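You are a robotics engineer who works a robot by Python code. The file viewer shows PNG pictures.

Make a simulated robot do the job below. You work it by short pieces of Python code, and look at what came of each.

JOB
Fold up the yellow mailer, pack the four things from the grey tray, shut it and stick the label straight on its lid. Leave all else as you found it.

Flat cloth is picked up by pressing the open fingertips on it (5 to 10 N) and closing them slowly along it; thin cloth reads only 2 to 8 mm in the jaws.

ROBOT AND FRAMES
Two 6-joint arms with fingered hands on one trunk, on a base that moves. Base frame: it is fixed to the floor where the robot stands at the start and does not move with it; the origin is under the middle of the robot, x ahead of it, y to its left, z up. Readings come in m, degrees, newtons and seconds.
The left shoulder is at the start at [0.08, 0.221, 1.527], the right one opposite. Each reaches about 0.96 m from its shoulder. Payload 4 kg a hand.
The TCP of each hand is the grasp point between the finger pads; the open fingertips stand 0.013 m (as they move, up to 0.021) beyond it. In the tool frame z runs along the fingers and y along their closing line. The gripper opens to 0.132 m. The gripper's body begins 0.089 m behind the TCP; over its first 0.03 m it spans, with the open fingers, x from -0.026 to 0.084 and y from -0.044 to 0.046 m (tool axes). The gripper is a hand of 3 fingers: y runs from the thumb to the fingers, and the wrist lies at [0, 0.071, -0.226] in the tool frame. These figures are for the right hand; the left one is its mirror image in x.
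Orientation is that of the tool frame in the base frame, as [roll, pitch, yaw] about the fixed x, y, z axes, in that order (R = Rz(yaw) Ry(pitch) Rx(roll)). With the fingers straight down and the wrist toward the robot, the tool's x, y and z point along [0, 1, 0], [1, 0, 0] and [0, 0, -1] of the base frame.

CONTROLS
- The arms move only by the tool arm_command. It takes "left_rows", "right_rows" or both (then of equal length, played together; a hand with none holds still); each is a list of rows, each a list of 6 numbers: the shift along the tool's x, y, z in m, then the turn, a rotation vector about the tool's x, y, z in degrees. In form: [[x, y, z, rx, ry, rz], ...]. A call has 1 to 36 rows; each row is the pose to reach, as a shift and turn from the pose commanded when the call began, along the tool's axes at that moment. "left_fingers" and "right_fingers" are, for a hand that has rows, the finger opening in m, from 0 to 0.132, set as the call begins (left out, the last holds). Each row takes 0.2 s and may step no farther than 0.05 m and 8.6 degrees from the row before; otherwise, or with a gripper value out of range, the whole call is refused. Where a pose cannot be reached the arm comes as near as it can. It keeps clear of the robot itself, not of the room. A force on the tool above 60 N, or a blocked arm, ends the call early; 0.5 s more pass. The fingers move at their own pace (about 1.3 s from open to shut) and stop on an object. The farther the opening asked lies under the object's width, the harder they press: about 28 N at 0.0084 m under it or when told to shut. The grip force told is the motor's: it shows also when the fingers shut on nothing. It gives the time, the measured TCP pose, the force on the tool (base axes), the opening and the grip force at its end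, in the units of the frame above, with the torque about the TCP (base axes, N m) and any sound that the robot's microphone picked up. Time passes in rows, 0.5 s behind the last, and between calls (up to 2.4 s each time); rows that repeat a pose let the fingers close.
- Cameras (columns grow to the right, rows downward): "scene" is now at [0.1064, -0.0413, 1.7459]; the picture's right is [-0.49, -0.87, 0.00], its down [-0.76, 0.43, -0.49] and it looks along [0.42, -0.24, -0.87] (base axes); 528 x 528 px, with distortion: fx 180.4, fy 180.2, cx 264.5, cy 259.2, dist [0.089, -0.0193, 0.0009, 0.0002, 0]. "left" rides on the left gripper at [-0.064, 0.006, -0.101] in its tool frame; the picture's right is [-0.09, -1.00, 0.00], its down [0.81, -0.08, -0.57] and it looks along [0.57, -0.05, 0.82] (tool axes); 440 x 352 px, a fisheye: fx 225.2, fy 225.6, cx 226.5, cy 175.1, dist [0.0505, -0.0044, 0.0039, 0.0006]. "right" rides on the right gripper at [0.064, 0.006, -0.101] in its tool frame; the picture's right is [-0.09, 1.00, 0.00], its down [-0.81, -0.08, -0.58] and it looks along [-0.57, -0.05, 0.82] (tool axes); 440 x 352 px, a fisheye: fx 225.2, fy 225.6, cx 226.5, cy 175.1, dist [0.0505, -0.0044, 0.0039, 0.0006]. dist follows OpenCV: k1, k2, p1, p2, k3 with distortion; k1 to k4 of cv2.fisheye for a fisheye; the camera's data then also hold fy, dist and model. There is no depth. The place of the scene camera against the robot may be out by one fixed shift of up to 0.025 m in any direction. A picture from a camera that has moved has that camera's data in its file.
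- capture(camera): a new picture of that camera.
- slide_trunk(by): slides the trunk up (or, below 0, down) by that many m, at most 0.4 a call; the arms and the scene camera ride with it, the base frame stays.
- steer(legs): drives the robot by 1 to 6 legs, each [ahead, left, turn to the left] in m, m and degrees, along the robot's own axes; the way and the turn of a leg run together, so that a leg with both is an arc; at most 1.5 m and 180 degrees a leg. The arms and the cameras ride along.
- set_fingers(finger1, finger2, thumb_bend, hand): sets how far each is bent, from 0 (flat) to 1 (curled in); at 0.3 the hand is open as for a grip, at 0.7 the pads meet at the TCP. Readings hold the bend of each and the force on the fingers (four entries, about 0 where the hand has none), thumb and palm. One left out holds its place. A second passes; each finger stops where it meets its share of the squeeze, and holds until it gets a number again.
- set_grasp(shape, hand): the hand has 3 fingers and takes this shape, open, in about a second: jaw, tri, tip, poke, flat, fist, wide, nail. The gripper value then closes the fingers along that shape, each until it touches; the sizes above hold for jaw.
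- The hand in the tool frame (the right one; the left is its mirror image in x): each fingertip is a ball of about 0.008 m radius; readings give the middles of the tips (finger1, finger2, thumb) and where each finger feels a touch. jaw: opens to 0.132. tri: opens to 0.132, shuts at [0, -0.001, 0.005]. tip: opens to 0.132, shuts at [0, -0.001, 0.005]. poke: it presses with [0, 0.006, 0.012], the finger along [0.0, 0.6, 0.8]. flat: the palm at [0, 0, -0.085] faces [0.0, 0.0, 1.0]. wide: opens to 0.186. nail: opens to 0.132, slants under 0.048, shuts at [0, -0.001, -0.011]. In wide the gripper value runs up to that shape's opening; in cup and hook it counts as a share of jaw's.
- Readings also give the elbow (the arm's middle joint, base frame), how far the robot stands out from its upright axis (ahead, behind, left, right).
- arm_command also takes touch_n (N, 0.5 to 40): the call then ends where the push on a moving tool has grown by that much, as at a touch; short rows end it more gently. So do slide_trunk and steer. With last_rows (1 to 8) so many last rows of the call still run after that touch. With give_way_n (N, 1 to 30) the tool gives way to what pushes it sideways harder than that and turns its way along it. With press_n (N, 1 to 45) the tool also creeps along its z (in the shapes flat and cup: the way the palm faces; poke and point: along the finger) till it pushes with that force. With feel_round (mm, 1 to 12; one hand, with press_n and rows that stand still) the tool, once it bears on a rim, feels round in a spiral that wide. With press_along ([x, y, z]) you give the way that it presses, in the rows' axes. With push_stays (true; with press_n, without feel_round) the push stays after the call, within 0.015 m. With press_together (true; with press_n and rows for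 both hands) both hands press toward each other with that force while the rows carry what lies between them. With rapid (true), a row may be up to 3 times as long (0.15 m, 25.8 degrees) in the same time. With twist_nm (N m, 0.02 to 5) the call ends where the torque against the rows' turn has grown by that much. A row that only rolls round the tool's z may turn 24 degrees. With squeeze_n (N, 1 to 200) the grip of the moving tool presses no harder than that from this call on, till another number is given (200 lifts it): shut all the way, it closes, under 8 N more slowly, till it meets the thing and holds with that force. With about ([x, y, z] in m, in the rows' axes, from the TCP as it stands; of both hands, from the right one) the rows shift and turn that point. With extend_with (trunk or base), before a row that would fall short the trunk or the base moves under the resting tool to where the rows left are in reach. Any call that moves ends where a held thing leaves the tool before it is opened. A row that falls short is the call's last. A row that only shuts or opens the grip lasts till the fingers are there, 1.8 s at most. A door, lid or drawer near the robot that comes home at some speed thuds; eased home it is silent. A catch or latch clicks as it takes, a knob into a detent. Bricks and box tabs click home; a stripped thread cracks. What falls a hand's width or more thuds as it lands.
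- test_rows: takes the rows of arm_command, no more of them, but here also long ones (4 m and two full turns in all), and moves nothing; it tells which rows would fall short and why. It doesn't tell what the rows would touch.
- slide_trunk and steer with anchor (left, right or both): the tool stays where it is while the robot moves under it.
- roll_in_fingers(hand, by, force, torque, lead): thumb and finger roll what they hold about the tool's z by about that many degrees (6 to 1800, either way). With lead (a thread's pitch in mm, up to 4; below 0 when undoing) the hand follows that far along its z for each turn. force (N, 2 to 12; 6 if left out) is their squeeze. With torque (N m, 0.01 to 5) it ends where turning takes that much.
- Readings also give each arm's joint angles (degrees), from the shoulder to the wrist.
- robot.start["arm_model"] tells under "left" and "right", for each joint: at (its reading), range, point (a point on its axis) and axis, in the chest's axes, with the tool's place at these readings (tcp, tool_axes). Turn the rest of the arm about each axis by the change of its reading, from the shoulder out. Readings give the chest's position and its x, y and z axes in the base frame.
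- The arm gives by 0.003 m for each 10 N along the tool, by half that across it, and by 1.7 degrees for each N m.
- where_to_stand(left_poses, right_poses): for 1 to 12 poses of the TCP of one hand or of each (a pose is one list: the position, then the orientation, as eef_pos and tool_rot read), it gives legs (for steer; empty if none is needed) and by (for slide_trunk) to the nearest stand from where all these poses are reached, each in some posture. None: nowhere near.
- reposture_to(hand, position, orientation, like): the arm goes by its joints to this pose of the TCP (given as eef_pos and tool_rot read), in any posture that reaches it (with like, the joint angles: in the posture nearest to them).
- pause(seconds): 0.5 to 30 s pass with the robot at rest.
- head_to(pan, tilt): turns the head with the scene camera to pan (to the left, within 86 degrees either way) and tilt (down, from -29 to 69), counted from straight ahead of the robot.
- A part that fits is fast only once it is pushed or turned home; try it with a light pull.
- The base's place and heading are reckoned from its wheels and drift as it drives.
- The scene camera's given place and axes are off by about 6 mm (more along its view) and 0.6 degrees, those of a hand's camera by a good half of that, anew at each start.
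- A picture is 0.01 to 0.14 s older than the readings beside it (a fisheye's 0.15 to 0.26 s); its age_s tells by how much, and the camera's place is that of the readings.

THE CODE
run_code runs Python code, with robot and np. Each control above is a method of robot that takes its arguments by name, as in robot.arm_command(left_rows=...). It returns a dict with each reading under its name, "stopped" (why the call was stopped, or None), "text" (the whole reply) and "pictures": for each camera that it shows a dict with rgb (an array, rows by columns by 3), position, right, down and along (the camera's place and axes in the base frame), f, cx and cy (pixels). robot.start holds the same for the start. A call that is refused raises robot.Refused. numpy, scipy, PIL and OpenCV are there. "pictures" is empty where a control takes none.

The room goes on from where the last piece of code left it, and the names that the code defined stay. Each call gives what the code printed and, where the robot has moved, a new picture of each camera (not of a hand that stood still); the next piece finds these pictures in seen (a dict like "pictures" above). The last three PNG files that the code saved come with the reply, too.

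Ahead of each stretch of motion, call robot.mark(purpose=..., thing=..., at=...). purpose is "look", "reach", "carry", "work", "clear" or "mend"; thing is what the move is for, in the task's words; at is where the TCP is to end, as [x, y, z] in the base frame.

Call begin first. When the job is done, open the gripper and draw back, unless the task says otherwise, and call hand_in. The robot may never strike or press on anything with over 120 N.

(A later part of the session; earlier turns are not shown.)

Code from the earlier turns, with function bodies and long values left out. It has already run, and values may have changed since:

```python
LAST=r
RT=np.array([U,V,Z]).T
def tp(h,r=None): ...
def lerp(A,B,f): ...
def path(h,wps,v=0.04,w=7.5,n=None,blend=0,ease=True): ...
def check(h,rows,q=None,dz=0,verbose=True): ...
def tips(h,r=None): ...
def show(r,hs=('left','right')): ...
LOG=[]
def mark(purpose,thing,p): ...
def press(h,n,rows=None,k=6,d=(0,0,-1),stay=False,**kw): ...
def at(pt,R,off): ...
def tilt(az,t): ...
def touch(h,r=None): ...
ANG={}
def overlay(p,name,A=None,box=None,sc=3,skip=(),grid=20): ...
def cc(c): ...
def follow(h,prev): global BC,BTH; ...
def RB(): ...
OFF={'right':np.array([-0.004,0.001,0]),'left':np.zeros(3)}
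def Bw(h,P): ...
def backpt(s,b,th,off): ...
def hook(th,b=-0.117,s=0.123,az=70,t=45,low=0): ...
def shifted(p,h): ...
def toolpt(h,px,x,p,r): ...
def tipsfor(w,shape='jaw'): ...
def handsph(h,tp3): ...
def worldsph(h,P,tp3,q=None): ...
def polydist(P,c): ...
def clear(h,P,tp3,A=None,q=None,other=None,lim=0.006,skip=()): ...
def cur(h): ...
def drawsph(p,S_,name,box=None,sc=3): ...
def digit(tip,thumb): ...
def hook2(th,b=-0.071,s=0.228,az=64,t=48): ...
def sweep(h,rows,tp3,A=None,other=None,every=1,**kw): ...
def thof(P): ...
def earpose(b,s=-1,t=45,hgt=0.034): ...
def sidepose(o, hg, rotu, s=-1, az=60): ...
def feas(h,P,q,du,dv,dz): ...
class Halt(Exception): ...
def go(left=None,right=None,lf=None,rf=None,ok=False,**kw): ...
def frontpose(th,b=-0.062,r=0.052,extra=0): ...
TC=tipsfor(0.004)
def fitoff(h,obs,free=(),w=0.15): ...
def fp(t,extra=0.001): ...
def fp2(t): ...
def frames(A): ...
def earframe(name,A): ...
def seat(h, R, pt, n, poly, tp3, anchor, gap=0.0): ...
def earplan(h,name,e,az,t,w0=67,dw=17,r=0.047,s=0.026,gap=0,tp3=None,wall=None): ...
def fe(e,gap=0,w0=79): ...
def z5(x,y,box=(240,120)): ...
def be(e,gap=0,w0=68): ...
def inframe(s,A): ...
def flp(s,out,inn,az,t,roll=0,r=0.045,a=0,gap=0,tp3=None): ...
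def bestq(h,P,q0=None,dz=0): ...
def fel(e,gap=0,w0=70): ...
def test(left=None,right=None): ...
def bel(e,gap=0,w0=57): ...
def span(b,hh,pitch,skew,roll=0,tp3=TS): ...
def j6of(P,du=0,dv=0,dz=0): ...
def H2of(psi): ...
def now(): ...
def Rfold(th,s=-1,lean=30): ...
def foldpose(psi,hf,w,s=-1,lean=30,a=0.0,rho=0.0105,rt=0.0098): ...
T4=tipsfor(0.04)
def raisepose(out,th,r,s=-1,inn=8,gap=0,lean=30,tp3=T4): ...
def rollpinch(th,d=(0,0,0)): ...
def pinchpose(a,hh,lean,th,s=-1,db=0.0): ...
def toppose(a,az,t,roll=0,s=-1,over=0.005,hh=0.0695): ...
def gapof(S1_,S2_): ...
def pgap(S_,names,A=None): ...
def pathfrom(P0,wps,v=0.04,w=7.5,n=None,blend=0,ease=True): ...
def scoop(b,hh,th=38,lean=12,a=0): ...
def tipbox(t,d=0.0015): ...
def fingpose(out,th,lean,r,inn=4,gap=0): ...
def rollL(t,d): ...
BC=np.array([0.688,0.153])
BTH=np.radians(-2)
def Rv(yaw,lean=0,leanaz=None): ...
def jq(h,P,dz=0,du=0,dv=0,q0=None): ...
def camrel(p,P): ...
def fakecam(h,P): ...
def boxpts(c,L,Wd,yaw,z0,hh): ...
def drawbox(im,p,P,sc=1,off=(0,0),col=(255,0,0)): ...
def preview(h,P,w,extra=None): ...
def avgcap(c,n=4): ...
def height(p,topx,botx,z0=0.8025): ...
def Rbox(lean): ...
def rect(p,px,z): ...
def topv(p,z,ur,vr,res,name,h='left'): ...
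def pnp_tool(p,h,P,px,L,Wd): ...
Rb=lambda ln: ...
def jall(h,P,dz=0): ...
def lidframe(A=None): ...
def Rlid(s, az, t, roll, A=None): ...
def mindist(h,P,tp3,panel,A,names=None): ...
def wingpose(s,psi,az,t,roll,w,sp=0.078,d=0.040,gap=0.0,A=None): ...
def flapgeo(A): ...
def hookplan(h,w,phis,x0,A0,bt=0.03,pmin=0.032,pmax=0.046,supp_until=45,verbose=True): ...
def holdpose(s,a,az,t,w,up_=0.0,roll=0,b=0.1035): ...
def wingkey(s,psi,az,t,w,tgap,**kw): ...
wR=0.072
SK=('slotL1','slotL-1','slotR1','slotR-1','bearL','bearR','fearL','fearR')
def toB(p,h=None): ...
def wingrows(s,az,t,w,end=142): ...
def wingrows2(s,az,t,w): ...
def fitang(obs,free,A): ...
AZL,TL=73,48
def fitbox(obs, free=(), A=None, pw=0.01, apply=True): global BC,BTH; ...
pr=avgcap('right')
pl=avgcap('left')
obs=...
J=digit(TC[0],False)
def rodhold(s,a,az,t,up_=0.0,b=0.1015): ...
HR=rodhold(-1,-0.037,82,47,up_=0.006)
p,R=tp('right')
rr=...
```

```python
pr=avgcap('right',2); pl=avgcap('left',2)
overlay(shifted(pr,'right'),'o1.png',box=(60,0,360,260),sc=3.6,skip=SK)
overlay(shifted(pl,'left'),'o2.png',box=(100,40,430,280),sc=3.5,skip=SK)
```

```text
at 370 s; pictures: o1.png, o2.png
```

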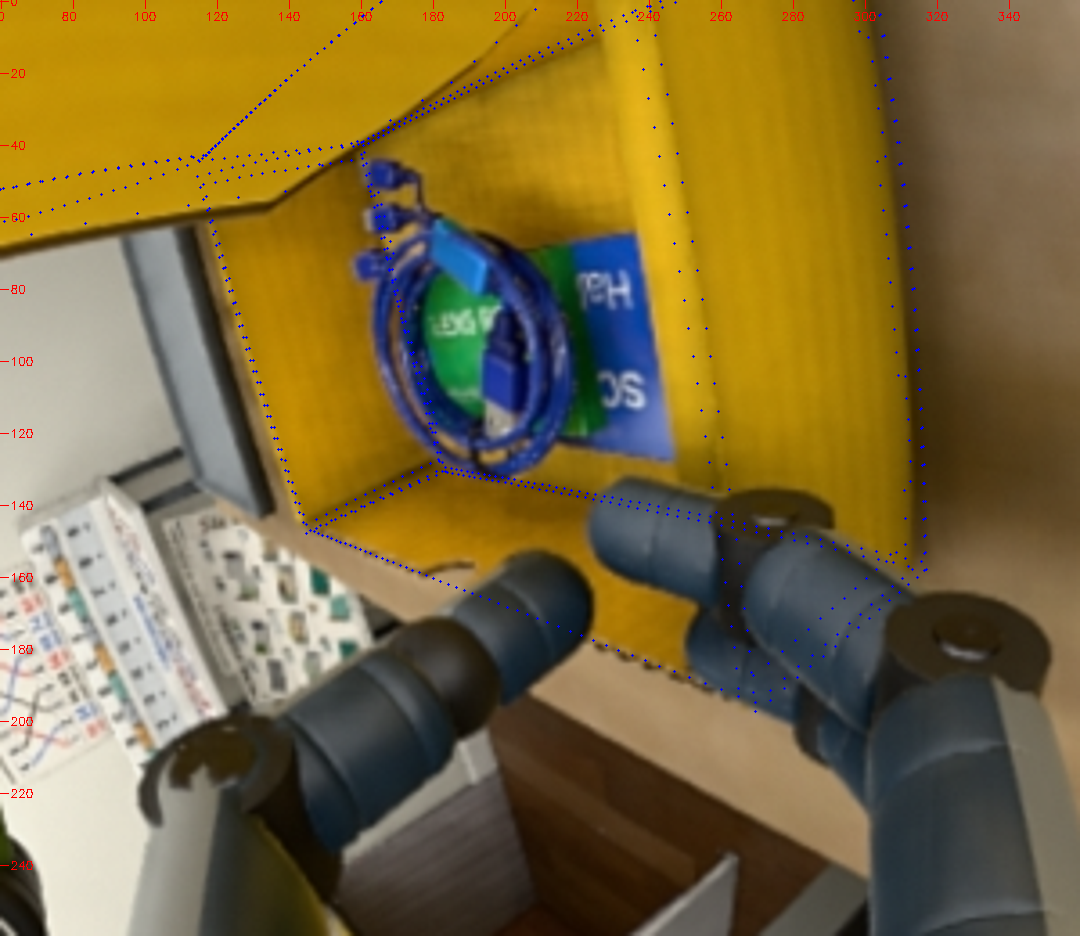

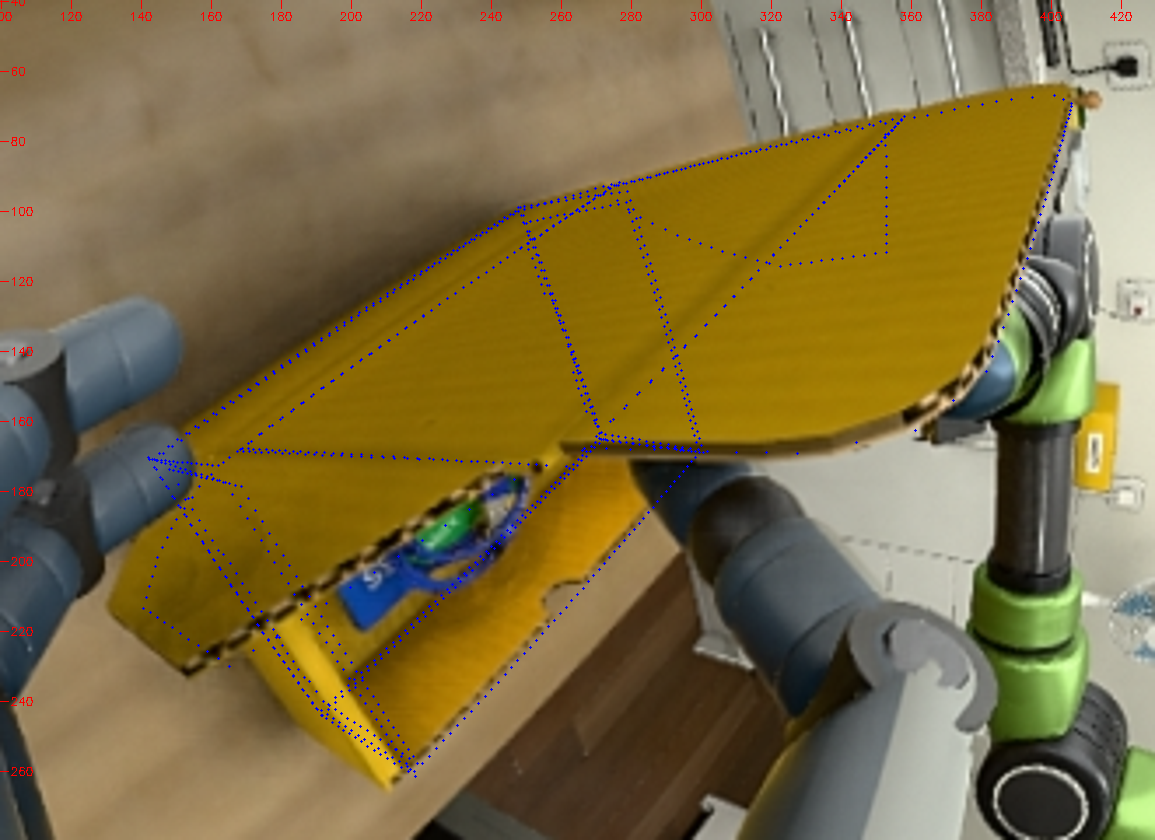

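```python
obs=[(pr,'right',(-0.0675,0.1045,0.0622),(144,147)),(pr,'right',(-0.0665,0.0995,0),(179,128)),(pr,'right',(0.0665,0.0995,0),(158,39.5)),
     (pl,'left',(-0.068,0.1075,0.063),(211,265.5)),(pl,'left',('wingL',6),(153,232.5)),(pl,'left',('wingL',5),(130.5,213.5)),(pl,'left',('lid',3),(253.5,173)),(pr,'right',('wingR',5),(135,57))]
fitbox(obs,('back','wingR'))
print(BC,np.degrees(BTH))
overlay(shifted(pr,'right'),'o1.png',box=(60,0,360,260),sc=3.6,skip=SK)
HR=rodhold(-1,-0.037,82,47,up_=0.007)
p,R=tp('right')
r=go(right=[(p+[0,0,0.005],R),(HR[0]+[0,0,0.003],HR[1]),HR,HR],ok=True)
print([toB(t,'right').round(4).tolist() for t in tips('right')],r['right_bend'])
```

```text
d [-0.82  7.5  -1.22] {'back': 83.6, 'wingR': 68.2} res [-0.9, -2.2, 2.1, 0.7, 1.2, -0.5, 0.7, 0.7, -0.4, -1.2, 0.7, 1.0, -0.7, 0.7, 0.1, 0.0]
[0.6915 0.1497] 1.6248848330739047
t 370.6 stopped: None
  > right joints allow a turn about the tool's z of: [70.0, -30.0]
  right p [0.6588 0.0507 0.8931] z [ 0.08  0.73 -0.68] y [-0.08 -0.67 -0.73] F [ 0.2  0.6 -0.6] w 0.0051 ff [0.0, 0.1, 0.0, 0.1, 0.0, 0.0] q [ 11.  10.  78.  87. -96.  88.]
     tips [[0.6709, 0.0467, 0.8818], [0.6465, 0.0488, 0.8831], [0.6595, 0.0616, 0.8986]]
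[[-0.0235, -0.1023, 0.0783], [-0.0478, -0.0995, 0.0796], [-0.0345, -0.0871, 0.0951]] [0.69, 0.69, 0.68]
at 371 s; pictures: scene, right, o1.png
```

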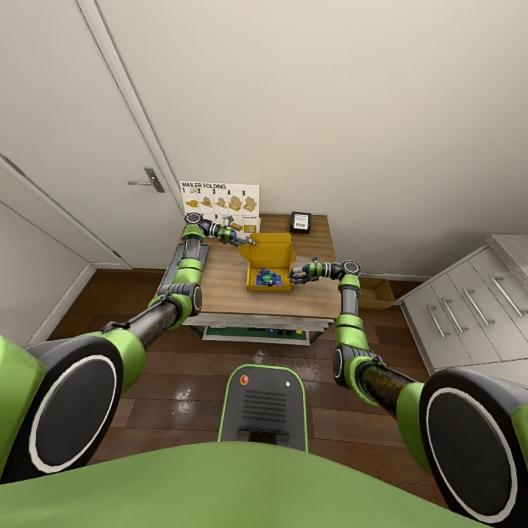

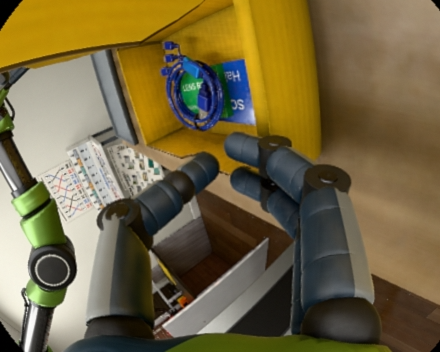

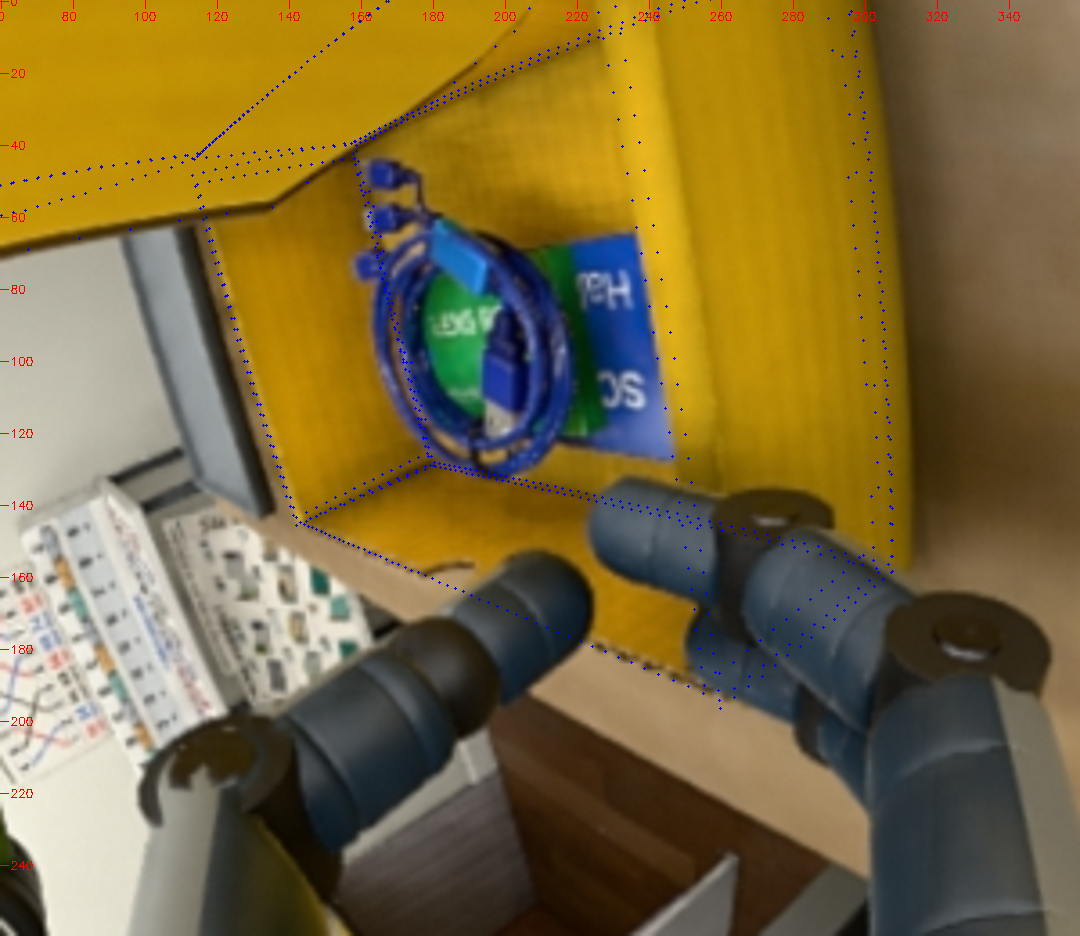

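```python
mark('work','yellow mailer (hold it down)',tp('right')[0]-[0,0,0.008])
r=press('right',25,k=7,stay=True)
print(touch('right'),[toB(t,'right').round(4).tolist() for t in tips('right')])
```

```text
t 372.8 stopped: None
  > right joints allow a turn about the tool's z of: [80.0, -30.0]
  right p [0.6581 0.0469 0.8781] z [ 0.09  0.73 -0.68] y [-0.08 -0.67 -0.74] F [-5.  -2.2 26.8] w 0.0032 ff [14.6, 12.3, 0.0, 0.0, 0.0, 0.1] q [ 11.  10.  75.  87. -96.  85.]
     tips [[0.67, 0.0451, 0.8741], [0.6458, 0.0483, 0.8746], [0.6589, 0.0577, 0.8836]]
[([0.6661, 0.0461, 0.8655], [0.008, 0.0092, 0.0086]), ([0.6454, 0.0411, 0.8656], [-0.012, 0.0141, 0.0031]), None] [[-0.0245, -0.1039, 0.0706], [-0.0486, -0.1001, 0.0711], [-0.0352, -0.091, 0.0801]]
at 373 s; pictures: scene, right
```

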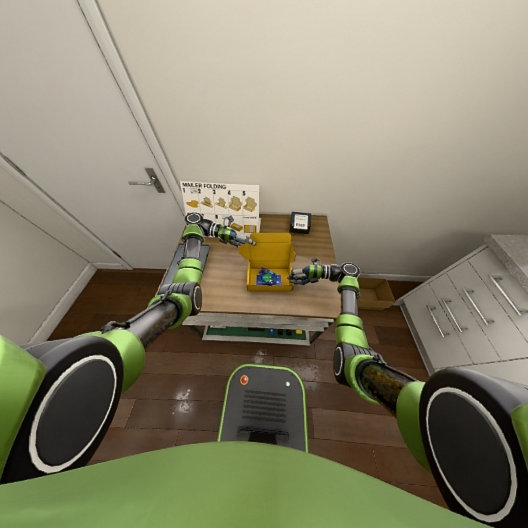

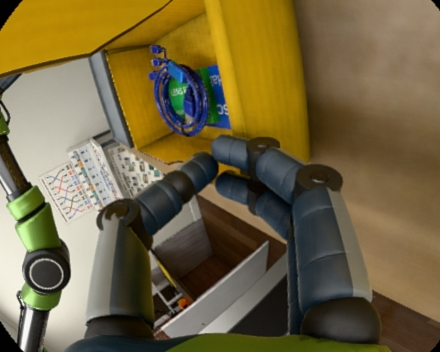

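```python
pr=avgcap('right',2); pl=avgcap('left',2)
overlay(shifted(pr,'right'),'o1.png',box=(60,0,360,260),sc=3.6,skip=SK)
overlay(shifted(pl,'left'),'o2.png',box=(100,40,430,280),sc=3.5,skip=SK)
print(clear('left',tp('left'),np.array(LAST['left_fingertips']),lim=0.02))
```

```text
{'thm-lid': 9, 'tht-lid': 6, 'thm-flap': 6, 'tht-flap': 5, 'f2m-wingL': 12, 'f2t-wingL': 12}
at 373 s; pictures: o1.png, o2.png
```

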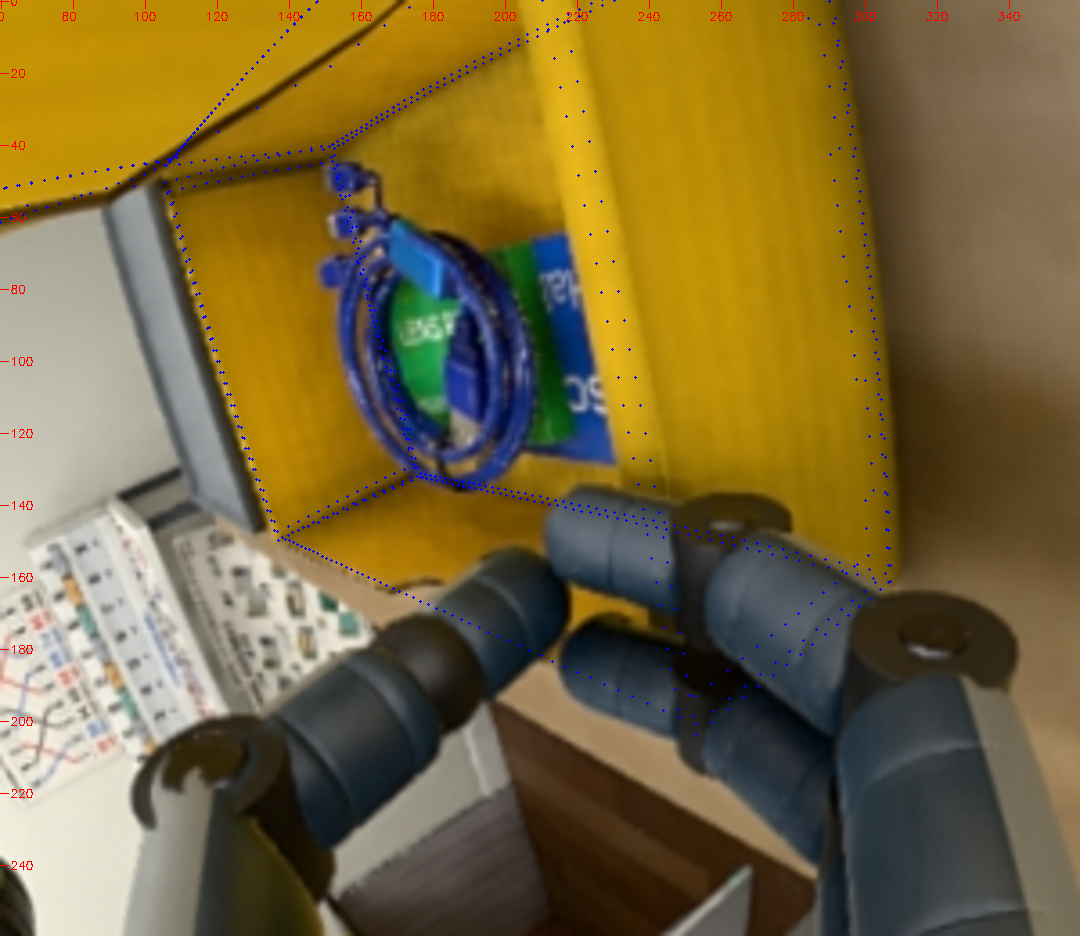

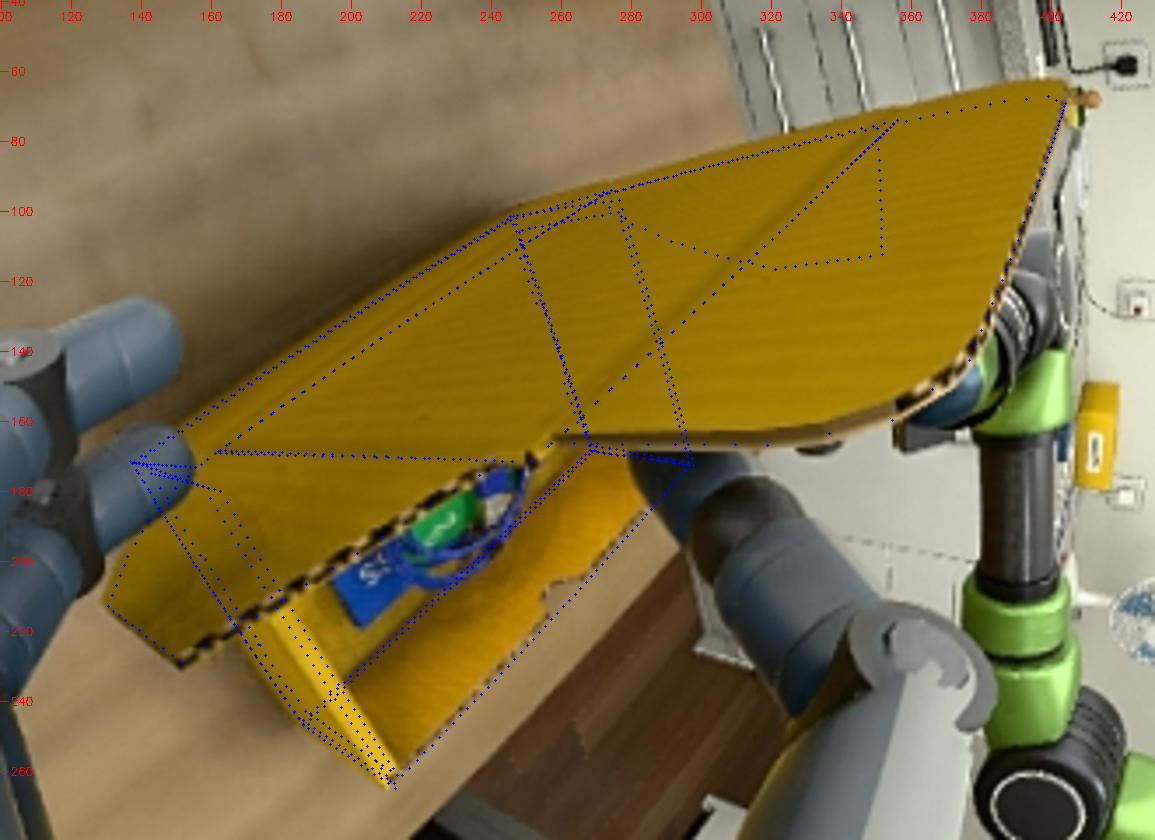

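```python
WKL=wingrows(1,AZL,TL,wR)[:5]+wingrows2(1,AZL,TL,wR)
P,A,r_=wingkey(1,157,AZL,TL,wR,0.015,sp=0.063,d=0.044); WKL.append((P,A,157,r_))
for P,A,psi,r_ in WKL: print(psi,r_,jq('left',P),clear('left',P,tipsfor(wR),dict(A,lid=-4 if psi>100 else 0),lim=0.01,skip=('wingL',),other=cur('right')))
rl=path('left',[k[0] for k in WKL],v=0.010,w=4.5,blend=2); check('left',rl)
mark('work','left wing',WKL[-1][0][0])
r=go(left=rl)
show(r,['right']); print(touch('left'))
```

```text
0 32.0 [  12.   28.   68.   85. -102.   77.] {'thm-lid': 10, 'tht-lid': 6, 'thm-flap': 1, 'tht-flap': 0}
15 24.0 [ 12.  25.  71.  86. -98.  85.] {'tht-lid': 8, 'thm-flap': -1, 'tht-flap': -2}
30 17.0 [ 12.  23.  75.  86. -93.  91.] {'tht-lid': 9, 'thm-flap': -1, 'tht-flap': -2}
45 12.0 [ 12.  21.  78.  86. -90.  96.] {'thm-flap': 1, 'tht-flap': 1}
60 9.0 [ 11.  19.  80.  86. -88.  99.] {'thm-flap': 5, 'tht-flap': 5}
75 6.5 [ 11.  17.  83.  85. -85. 102.] {'thm-flap': 9, 'tht-flap': 9}
90 4.0 [  9.  15.  85.  85. -83. 104.] {}
105 0.0 [  8.  14.  87.  84. -79. 108.] {}
120 -2.0 [  6.  12.  89.  83. -76. 110.] {}
135 -1.0 [  5.  12.  88.  83. -75. 109.] {}
150 2.0 [  4.  14.  86.  83. -76. 106.] {}
157 3.5 [  3.  14.  85.  84. -76. 104.] {}
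left rows 17 err 0.0000 margin 7 jump 4 q end [  3.  14.  85.  84. -76. 104.]
t 376.9 stopped: None
  > left joints allow a turn about the tool's z of: [60.0, -50.0]
  left p [0.7418 0.1819 0.9665] z [ 0.16 -0.71 -0.69] y [-0.24  0.65 -0.72] F [-1.6  2.  -0.8] w 0.0717 ff [1.5, 0.0, 0.0, 0.0, 0.0, 0.0] q [  3.  14.  85.  84. -76. 104.]
     tips [[0.7433, 0.21, 0.9302], [0.7208, 0.2037, 0.9316], [0.7534, 0.1493, 0.9963]]
t 376.9 stopped: None
  > left joints allow a turn about the tool's z of: [60.0, -50.0]
  right p [0.6593 0.0485 0.8858] z [ 0.09  0.73 -0.68] y [-0.07 -0.68 -0.73] F [-1.1 -0.4 20.7] w 0.0042 ff [9.1, 11.8, 0.0, 0.0, 0.1, 0.0] q [ 11.  10.  76.  87. -96.  86.]
     tips [[0.671, 0.0443, 0.8749], [0.6479, 0.0462, 0.8734], [0.6601, 0.0594, 0.8912]]
[([0.7487, 0.2067, 0.9228], [-0.0165, 0.046, 0.0135]), None, None]
at 377 s; pictures: scene, right, left
```

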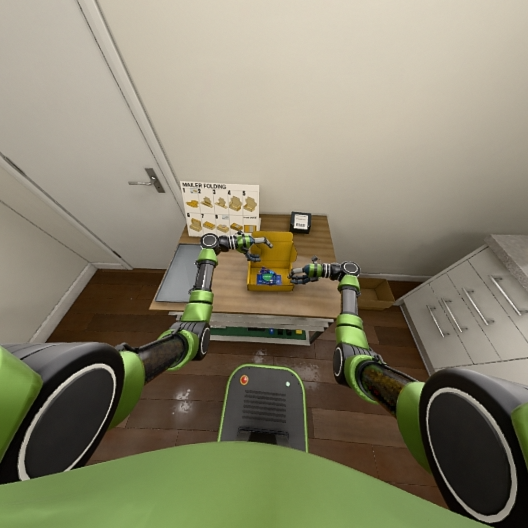

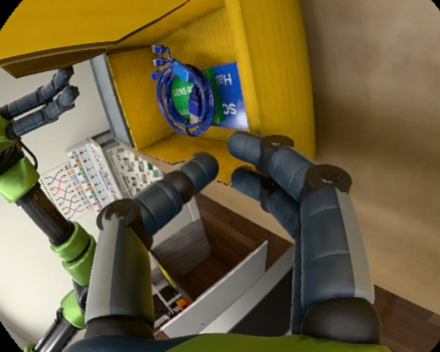

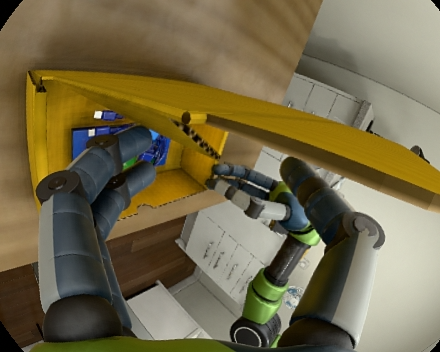

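```python
pr=avgcap('right',2); pl=avgcap('left',2)
overlay(shifted(pr,'right'),'o1.png',A=dict(ANG,wingL=150),box=(0,0,360,260),sc=3.2,skip=SK)
overlay(shifted(pl,'left'),'o2.png',A=dict(ANG,wingL=150),box=(30,40,440,300),sc=2.9,skip=SK)
```

```text
at 377 s; pictures: o1.png, o2.png
```

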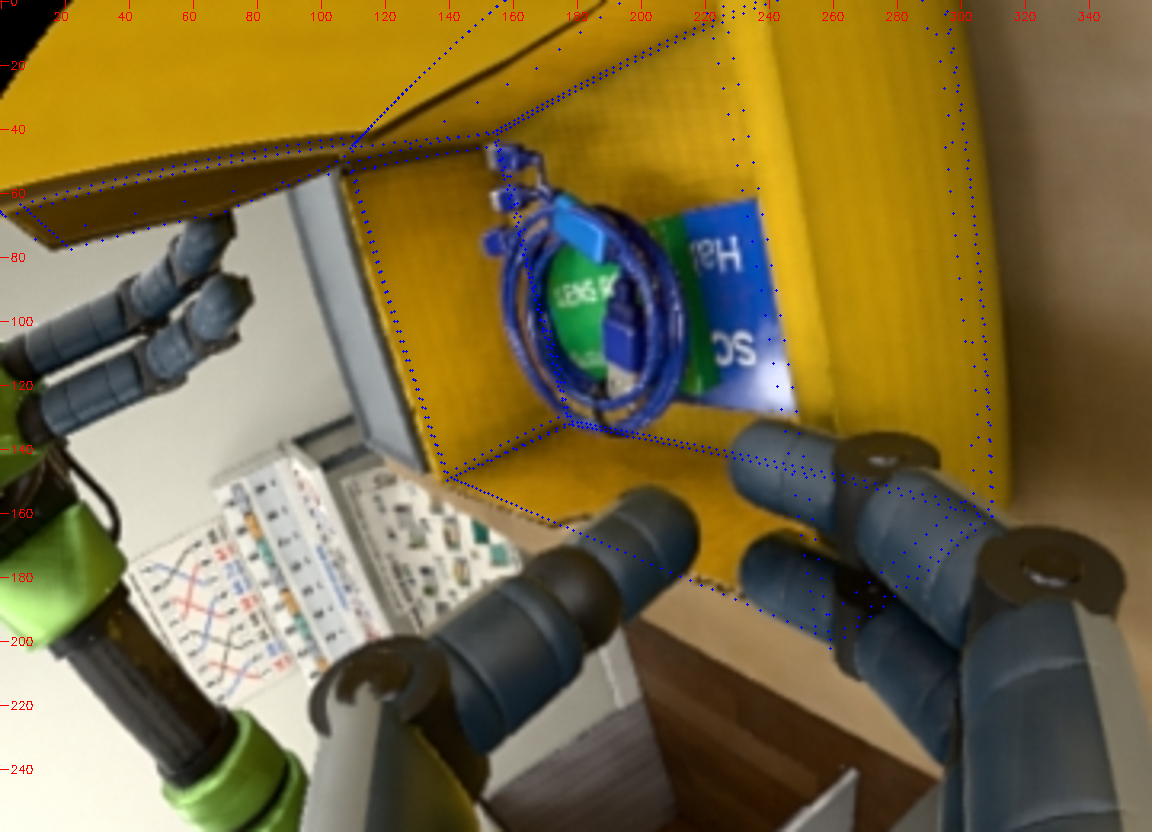

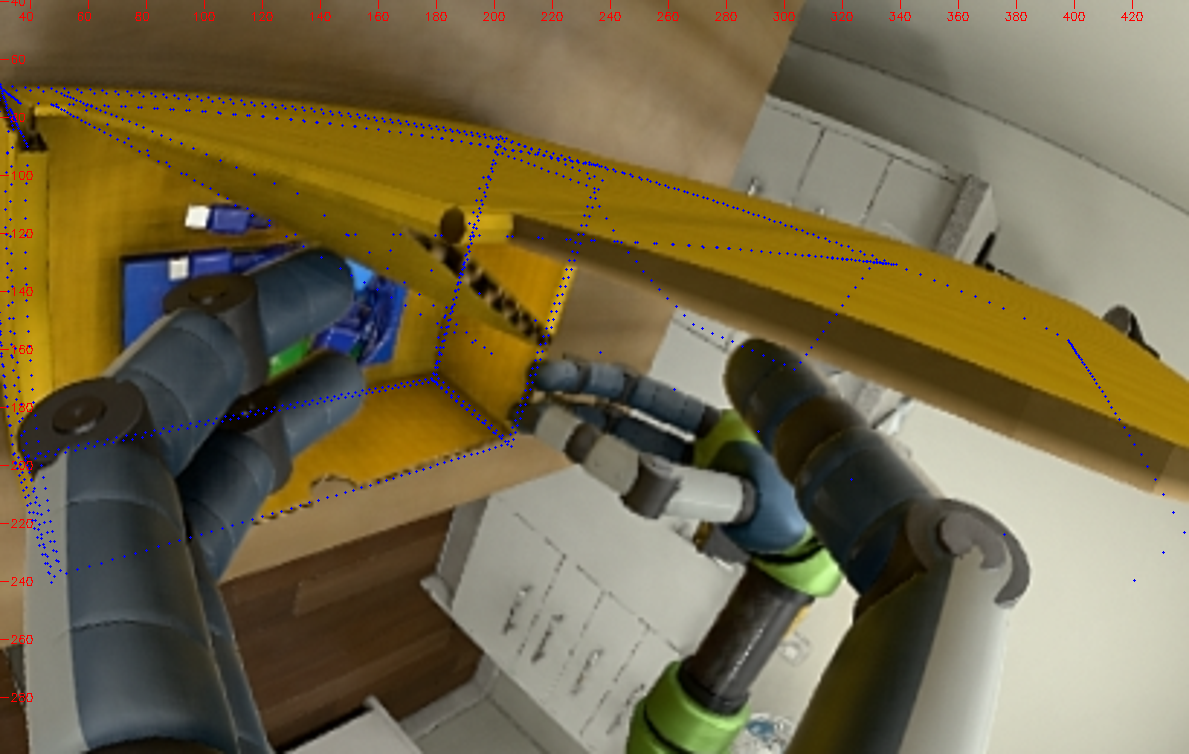

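```python
ANG['wingL']=76; ANG['wingR']=70
A0=dict(ANG); wF=0.04
hp=hookplan('left',wF,[0,12,24,36,48,60,72,85,97],[55,46,2,44,20],A0,bt=0.02,pmax=0.044,supp_until=50)
H,es,ef,eb=lidframe()
# pre-pose: both sides 4 mm off
x=hp[0][2]; tp3=tipsfor(wF); K,dv,nv=flapgeo(dict(A0,flap=0)); K=K+OFF['left']
for dt,dr in ((0,-8),(-6,-6),(-10,-4),(-12,-8)):
    R=Rlid(1,x[0],x[1]+dt,x[2]+dr); P=(K+0.044*dv+(0.00995+0.004)*nv+0.02*eb-R@tp3[2],R)
    print(dt,dr,jq('left',P),jq('left',(P[0]+0.03*es,R)),clear('left',P,tp3,A0,lim=0.012))
```

```text
0 [50.8 43.1 -3.5 44.  20. ] fing s,f,b [[0.132, 0.028, 0.041], [0.131, 0.01, 0.057]] cost 1.2 [ -2.  11. 103.  55. -55. 137.] {'f2m-lid': 3, 'f2t-lid': 0, 'thm-flap': -1, 'f2m-flap': 2, 'tht-flap': 2, 'f2t-flap': -1}
12 [54.1 49.8  0.1 39.1 20. ] fing s,f,b [[0.124, 0.029, 0.042], [0.124, 0.01, 0.056]] cost 1.2 [  0.   9. 100.  71. -55. 122.] {'f2m-lid': 2, 'f2t-lid': -1, 'thm-flap': 1, 'f2m-flap': 2, 'tht-flap': 2, 'f2t-flap': 0}
24 [57.7 52.   5.2 37.7 20. ] fing s,f,b [[0.12, 0.031, 0.046], [0.121, 0.01, 0.057]] cost 1.2 [  2.  10.  96.  79. -62. 111.] {'f2m-lid': 1, 'f2t-lid': -1, 'thm-flap': 2, 'f2m-flap': 3, 'tht-flap': 2, 'f2t-flap': 1}
36 [60.9 49.9 12.3 37.9 19.5] fing s,f,b [[0.119, 0.032, 0.052], [0.123, 0.01, 0.06]] cost 1.2 [  3.  13.  94.  80. -71. 106.] {'f2m-lid': 1, 'f2t-lid': -1, 'thm-flap': 3, 'f2m-flap': 1, 'tht-flap': 2, 'f2t-flap': 0}
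48 [61.  46.9 19.4 35.9 16.6] fing s,f,b [[0.116, 0.032, 0.054], [0.122, 0.01, 0.06]] cost 1.2 [  3.  15.  93.  78. -76. 102.] {'f2m-lid': 0, 'f2t-lid': -1, 'thm-flap': 4, 'f2m-flap': 0, 'tht-flap': 2, 'f2t-flap': 0}
60 [60.9 45.3 20.4 36.3 16.5] fing s,f,b [[0.113, 0.038, 0.056], [0.119, 0.016, 0.061]] cost 0.0 [  3.  14.  94.  77. -78. 103.] {'f2m-flap': 2, 'tht-flap': 2}
72 [60.2 42.5 21.7 36.6 16.2] fing s,f,b [[0.109, 0.044, 0.057], [0.115, 0.021, 0.063]] cost 0.0 [  2.  14.  95.  74. -79. 104.] {'f2m-flap': 0, 'tht-flap': 2}
85 [57.1 40.1 21.  36.9 15.9] fing s,f,b [[0.103, 0.052, 0.057], [0.108, 0.029, 0.064]] cost 0.1 [  1.  12.  99.  69. -76. 108.] {'f2m-flap': 0, 'tht-flap': 2}
97 [52.6 40.1 18.6 36.4 15.3] fing s,f,b [[0.095, 0.058, 0.054], [0.1, 0.037, 0.063]] cost 0.2 [ -1.   9. 102.  66. -70. 112.] {'f2m-flap': 0, 'tht-flap': 2}
0 -8 [ -4.  11. 104.  49. -51. 148.] [ -4.  13. 106.  46. -54. 152.] {'f2m-lid': 6, 'f2t-lid': 2, 'thm-flap': 4, 'f2m-flap': 5, 'tht-flap': 6, 'f2t-flap': 2}
-6 -6 [ -4.  14. 104.  43. -58. 151.] [ -4.  16. 106.  42. -61. 154.] {'f2m-lid': 9, 'f2t-lid': 5, 'thm-flap': 5, 'f2m-flap': 6, 'tht-flap': 6, 'f2t-flap': 3}
-10 -4 [ -5.  16. 103.  41. -63. 151.] [ -5.  18. 105.  40. -66. 154.] {'f2m-lid': 11, 'f2t-lid': 7, 'thm-flap': 5, 'f2m-flap': 6, 'tht-flap': 6, 'f2t-flap': 3}
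-12 -8 [ -6.  16. 103.  36. -64. 157.] [ -6.  19. 105.  35. -67. 160.] {'f2t-lid': 11, 'thm-flap': 5, 'f2m-flap': 10, 'tht-flap': 6, 'f2t-flap': 7}
at 377 s; pictures: none, as the robot has not moved
```

```python
hp=hookplan('left',wF,[0,12,24,36,48,60,72,85,97],[62,54,-14,44,22],A0,bt=0.02,pmax=0.044,supp_until=50)
x=hp[0][2]
R=Rlid(1,x[0],x[1]-6,x[2]-6); PRE=(K+0.044*dv+(0.00995+0.004)*nv+x[4]*1e-3*eb-R@tp3[2],R)
print(jq('left',PRE),clear('left',PRE,tp3,A0,lim=0.012))
W1=wingkey(1,125,AZL,TL,0.06,0.02,sp=0.082,d=0.044)[0]
W2=wingkey(1,102,AZL,TL,0.05,0.024,sp=0.122,d=0.044)[0]
W3=(PRE[0]+0.027*es+0.022*ef+0.012*eb,lerp(W2,PRE,0.75)[1]); W4=(PRE[0]+0.028*es,PRE[1])
rl=path('left',[W1,W2,W3,W4,PRE],v=0.018,w=5,blend=4)
for i,P in enumerate(rl):
    w=max(0.04,0.072-0.008*(i+1))
    print(i,P[0].round(3),jq('left',P),clear('left',P,tipsfor(w),A0,lim=0.008),clear('left',P,tipsfor(0.04),A0,lim=0.004,skip=('wingL',)))
```

```text
0 [ 62.4  53.3 -16.2  44.   21.9] fing s,f,b [[0.13, 0.028, 0.036], [0.124, 0.01, 0.05]] cost 1.2 [  1.  11.  96.  74. -53. 131.] {'f2m-lid': 2, 'f2t-lid': -1, 'thm-flap': 0, 'f2m-flap': 2, 'tht-flap': 2, 'f2t-flap': 0}
12 [66.2 55.8 -9.3 43.  21.8] fing s,f,b [[0.126, 0.03, 0.041], [0.123, 0.01, 0.052]] cost 1.2 [  4.  12.  92.  84. -60. 119.] {'f2m-lid': 1, 'f2t-lid': -1, 'thm-flap': 2, 'f2m-flap': 2, 'tht-flap': 2, 'f2t-flap': 0}
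24 [68.9 54.2 -0.9 42.7 21. ] fing s,f,b [[0.124, 0.032, 0.047], [0.124, 0.01, 0.055]] cost 1.2 [  5.  15.  89.  87. -69. 111.] {'f2m-lid': 1, 'f2t-lid': -1, 'thm-flap': 2, 'f2m-flap': 1, 'tht-flap': 2, 'f2t-flap': 0}
36 [69.1 50.6  7.7 40.5 17.6] fing s,f,b [[0.121, 0.033, 0.05], [0.123, 0.01, 0.056]] cost 1.3 [  4.  16.  89.  84. -76. 106.] {'f2m-lid': 0, 'f2t-lid': -1, 'thm-flap': 3, 'f2m-flap': 0, 'tht-flap': 2, 'f2t-flap': 0}
48 [65.8 49.1 17.3 39.  14.4] fing s,f,b [[0.116, 0.033, 0.051], [0.122, 0.01, 0.056]] cost 1.3 [  4.  16.  90.  83. -79. 100.] {'f2m-lid': 0, 'f2t-lid': -1, 'thm-flap': 4, 'f2m-flap': 0, 'tht-flap': 2, 'f2t-flap': 0}
60 [65.6 47.2 18.4 39.3 14.5] fing s,f,b [[0.113, 0.039, 0.052], [0.118, 0.016, 0.057]] cost 0.0 [  3.  16.  91.  81. -80. 101.] {'f2m-flap': 1, 'tht-flap': 2}
72 [64.9 44.4 19.6 39.9 14. ] fing s,f,b [[0.108, 0.045, 0.054], [0.114, 0.022, 0.059]] cost 0.0 [  3.  15.  93.  78. -81. 102.] {'f2m-flap': 1, 'tht-flap': 2}
85 [61.6 41.3 19.1 40.  13.7] fing s,f,b [[0.102, 0.053, 0.055], [0.107, 0.03, 0.06]] cost 0.1 [  2.  13.  96.  73. -79. 107.] {'f2m-flap': 0, 'tht-flap': 2}
97 [57.5 40.  17.1 39.8 13. ] fing s,f,b [[0.094, 0.06, 0.053], [0.099, 0.038, 0.061]] cost 0.2 [  0.  10. 100.  69. -74. 111.] {'f2m-flap': 0, 'tht-flap': 2}
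[ -0.  12.  99.  60. -54. 146.] {'f2m-lid': 6, 'f2t-lid': 3, 'thm-flap': 5, 'f2m-flap': 6, 'tht-flap': 6, 'f2t-flap': 3}
0 [0.74  0.189 0.971] [  4.  14.  86.  83. -76. 107.] {'f1m-wingL': 5, 'f1p-wingL': 4, 'f2m-wingL': -8, 'f2p-wingL': -4} {}
1 [0.738 0.203 0.981] [  6.  13.  89.  82. -75. 112.] {'f1m-wingL': 7, 'f2m-wingL': -10, 'f2p-wingL': 8} {}
2 [0.738 0.214 0.995] [  7.  14.  91.  82. -78. 113.] {'f1m-wingL': 4, 'f2m-wingL': -9} {}
3 [0.74  0.224 1.01 ] [  8.  15.  91.  83. -81. 112.] {'f2m-wingL': -1, 'f2t-wingL': 4} {}
4 [0.743 0.225 1.023] [  8.  15.  93.  82. -80. 115.] {} {}
5 [0.746 0.219 1.029] [  7.  14.  96.  80. -75. 120.] {} {}
6 [0.75  0.214 1.035] [  6.  14.  98.  77. -71. 126.] {} {}
7 [0.753 0.208 1.041] [  5.  13. 100.  73. -67. 131.] {} {}
8 [0.757 0.202 1.046] [  3.  12. 102.  68. -63. 138.] {} {}
9 [0.765 0.195 1.048] [  2.  13. 103.  63. -60. 144.] {'tht-flap': 6} {}
10 [0.778 0.189 1.046] [ -0.  14. 102.  59. -56. 149.] {'f2m-flap': 7, 'f2t-flap': 4} {}
11 [0.778 0.188 1.028] [ -0.  13. 100.  59. -54. 148.] {'f2t-lid': 6, 'thm-flap': 5, 'f2m-flap': 6, 'tht-flap': 6, 'f2t-flap': 3} {'f2t-flap': 3}
12 [0.777 0.188 1.02 ] [ -0.  12.  99.  60. -54. 146.] {'f2m-lid': 6, 'f2t-lid': 3, 'thm-flap': 5, 'f2m-flap': 6, 'tht-flap': 6, 'f2t-flap': 3} {'f2t-lid': 3, 'f2t-flap': 3}
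at 377 s; pictures: none, as the robot has not moved
```

```python
W3=(PRE[0]+0.031*es+0.022*ef+0.012*eb,W3[1]); W4=(PRE[0]+0.032*es+0.001*ef,PRE[1]); W5=(PRE[0]+0.018*es+0.001*ef,PRE[1])
rl=path('left',[W1,W2,W3,W4],v=0.018,w=5,blend=3)+[W5,PRE]
mark('reach','tuck flap',PRE[0])
r=go(left=rl,lf=wF)
show(r,['right']); print(r.get('left_touch'))
```

```text
t 381.1 stopped: None
  > left joints allow a turn about the tool's z of: [100.0, -10.0]
  left p [0.7787 0.188  1.0207] z [ 0.28 -0.64 -0.71] y [-0.71  0.36 -0.61] F [-0.3 -0.6 -0.2] w 0.0397 ff [0.0, 0.0, 0.1, 0.1, 0.1, 0.0] q [ -0.  12.  99.  61. -54. 145.]
     tips [[0.7683, 0.2027, 0.9958], [0.7539, 0.1865, 1.0043], [0.801, 0.1746, 1.0362]]
t 381.1 stopped: None
  > left joints allow a turn about the tool's z of: [100.0, -10.0]
  right p [0.6594 0.0505 0.8853] z [ 0.09  0.73 -0.68] y [-0.07 -0.68 -0.73] F [-2.   1.5 26.6] w 0.0043 ff [9.8, 16.5, 0.1, 0.0, 0.0, 0.0] q [ 11.  10.  76.  87. -96.  86.]
     tips [[0.6708, 0.0458, 0.8745], [0.6478, 0.0495, 0.8739], [0.6601, 0.0614, 0.8907]]
None
at 381 s; pictures: scene, left
```

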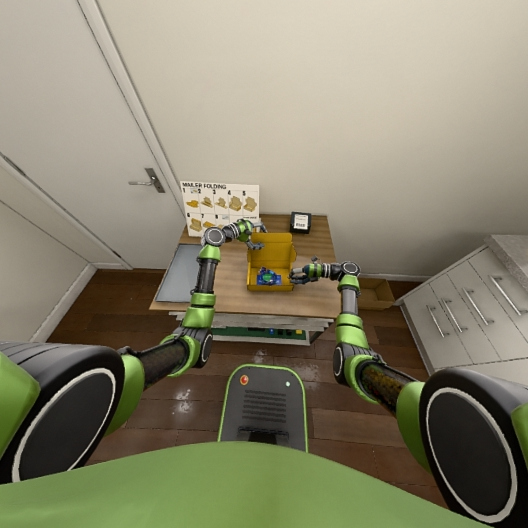

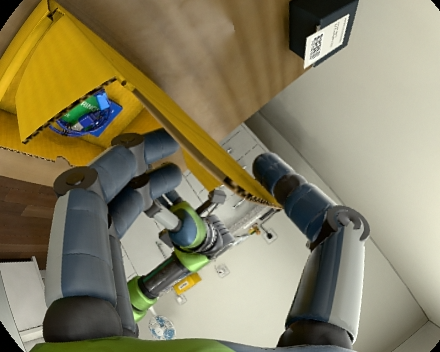

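```python
pr=avgcap('right',2); pl=avgcap('left',2)
overlay(shifted(pr,'right'),'o1.png',box=(0,0,360,260),sc=3.2,skip=SK)
overlay(shifted(pl,'left'),'o2.png',sc=2.7,skip=SK)
print(clear('left',tp('left'),np.array(LAST['left_fingertips']),lim=0.015), (tp('left')[0]-PRE[0]).round(4))
```

```text
{'f1m-lid': 4, 'f1t-lid': 1, 'f1m-flap': 3, 'thm-flap': 7, 'f1t-flap': 0, 'tht-flap': 8} [0.0018 0.0004 0.0011]
at 381 s; pictures: o1.png, o2.png
```

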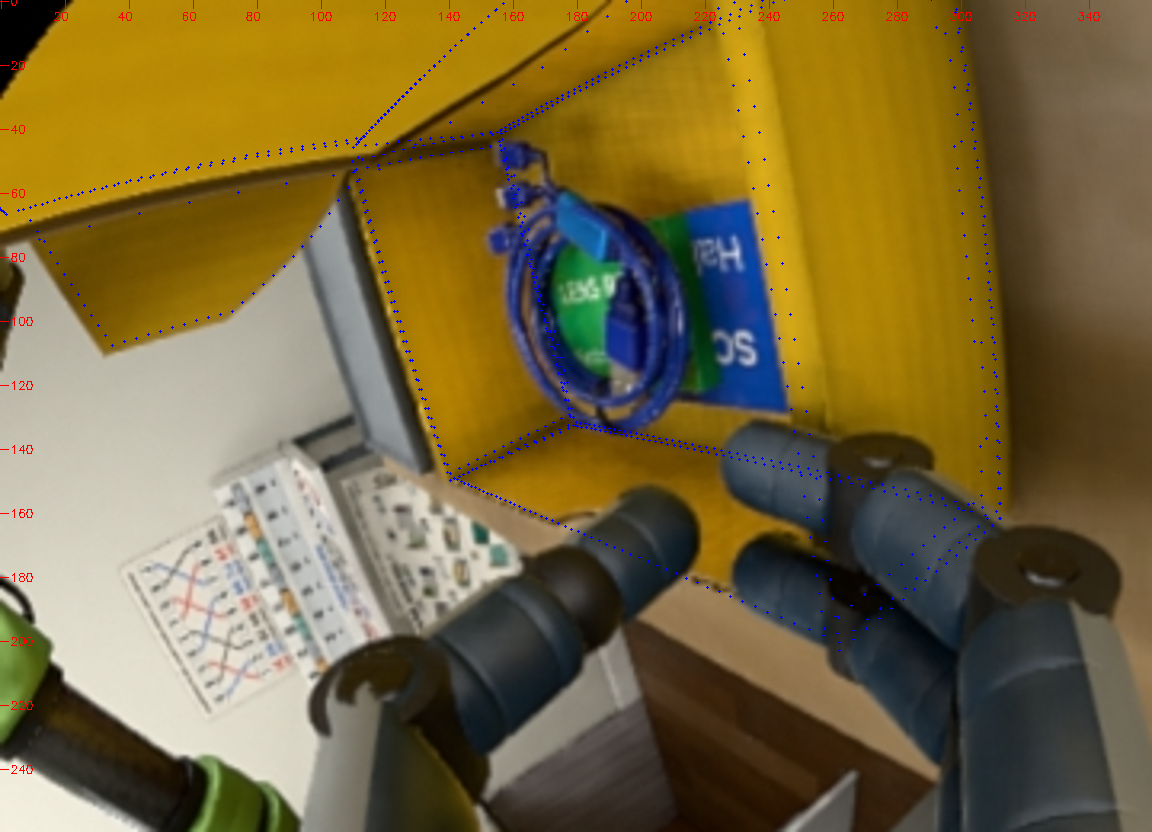

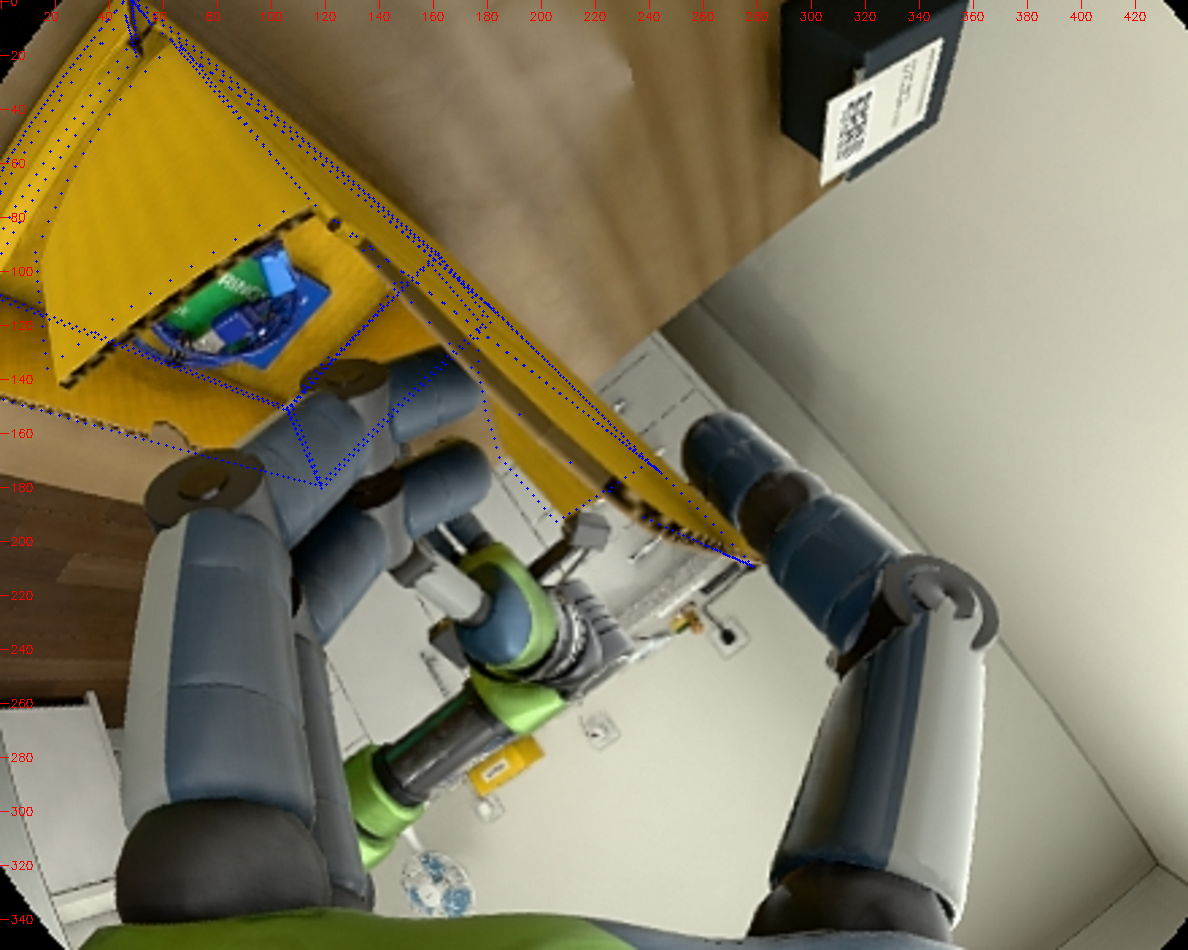

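```python
pDisp1=avgcap('left',4)
rl=path('left',[k[0] for k in hp],v=0.009,w=4.5,blend=2); check('left',rl)
mark('work','tuck flap',hp[-1][0][0])
r=go(left=rl)
show(r,['right']); print(touch('left'))
```

```text
left rows 16 err 0.0000 margin 30 jump 7 q end [  0.  10. 100.  69. -74. 111.]
t 385.1 stopped: None
  > left joints allow a turn about the tool's z of: [70.0, -50.0]
  left p [0.7333 0.1876 0.9927] z [ 0.28 -0.54 -0.79] y [-0.23  0.76 -0.6 ] F [-1.  -2.   9.4] w 0.0419 ff [4.0, 0.1, 0.0, 0.0, 7.6, 0.1] q [  0.  10. 100.  69. -73. 111.]
     tips [[0.7388, 0.2115, 0.9719], [0.718, 0.2011, 0.9711], [0.7419, 0.1617, 1.0077]]
t 385.1 stopped: None
  > left joints allow a turn about the tool's z of: [70.0, -50.0]
  right p [0.6594 0.0507 0.8854] z [ 0.09  0.73 -0.68] y [-0.07 -0.68 -0.73] F [-0.4  3.1 24.6] w 0.004 ff [9.8, 14.4, 0.0, 0.0, 0.0, 0.0] q [ 11.  10.  76.  87. -96.  86.]
     tips [[0.6711, 0.0473, 0.8742], [0.6479, 0.0497, 0.874], [0.6601, 0.0616, 0.8908]]
[([0.7446, 0.2112, 0.9733], [-0.0172, 0.0271, 0.0058]), None, ([0.7369, 0.1615, 1.0028], [0.0049, -0.0268, 0.0071])]
at 385 s; pictures: scene, left
```

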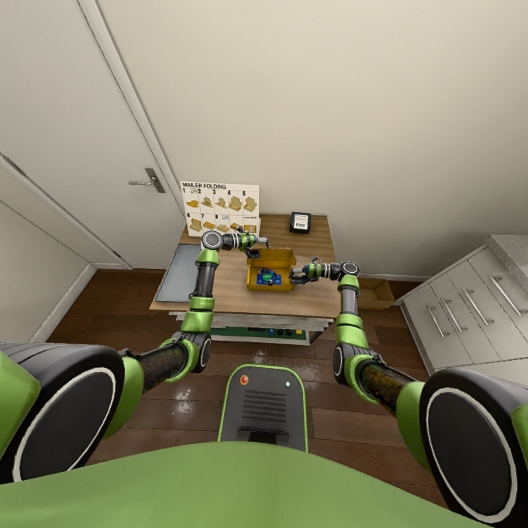

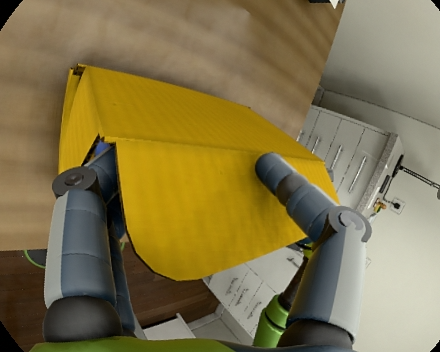

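```python
pr=avgcap('right',2); pl=avgcap('left',2)
overlay(shifted(pr,'right'),'o1.png',A=dict(ANG,flap=97),box=(0,0,360,260),sc=3.2,skip=SK)
overlay(shifted(pl,'left'),'o2.png',A=dict(ANG,flap=97),sc=2.7,skip=SK)
```

```text
at 385 s; pictures: o1.png, o2.png
```

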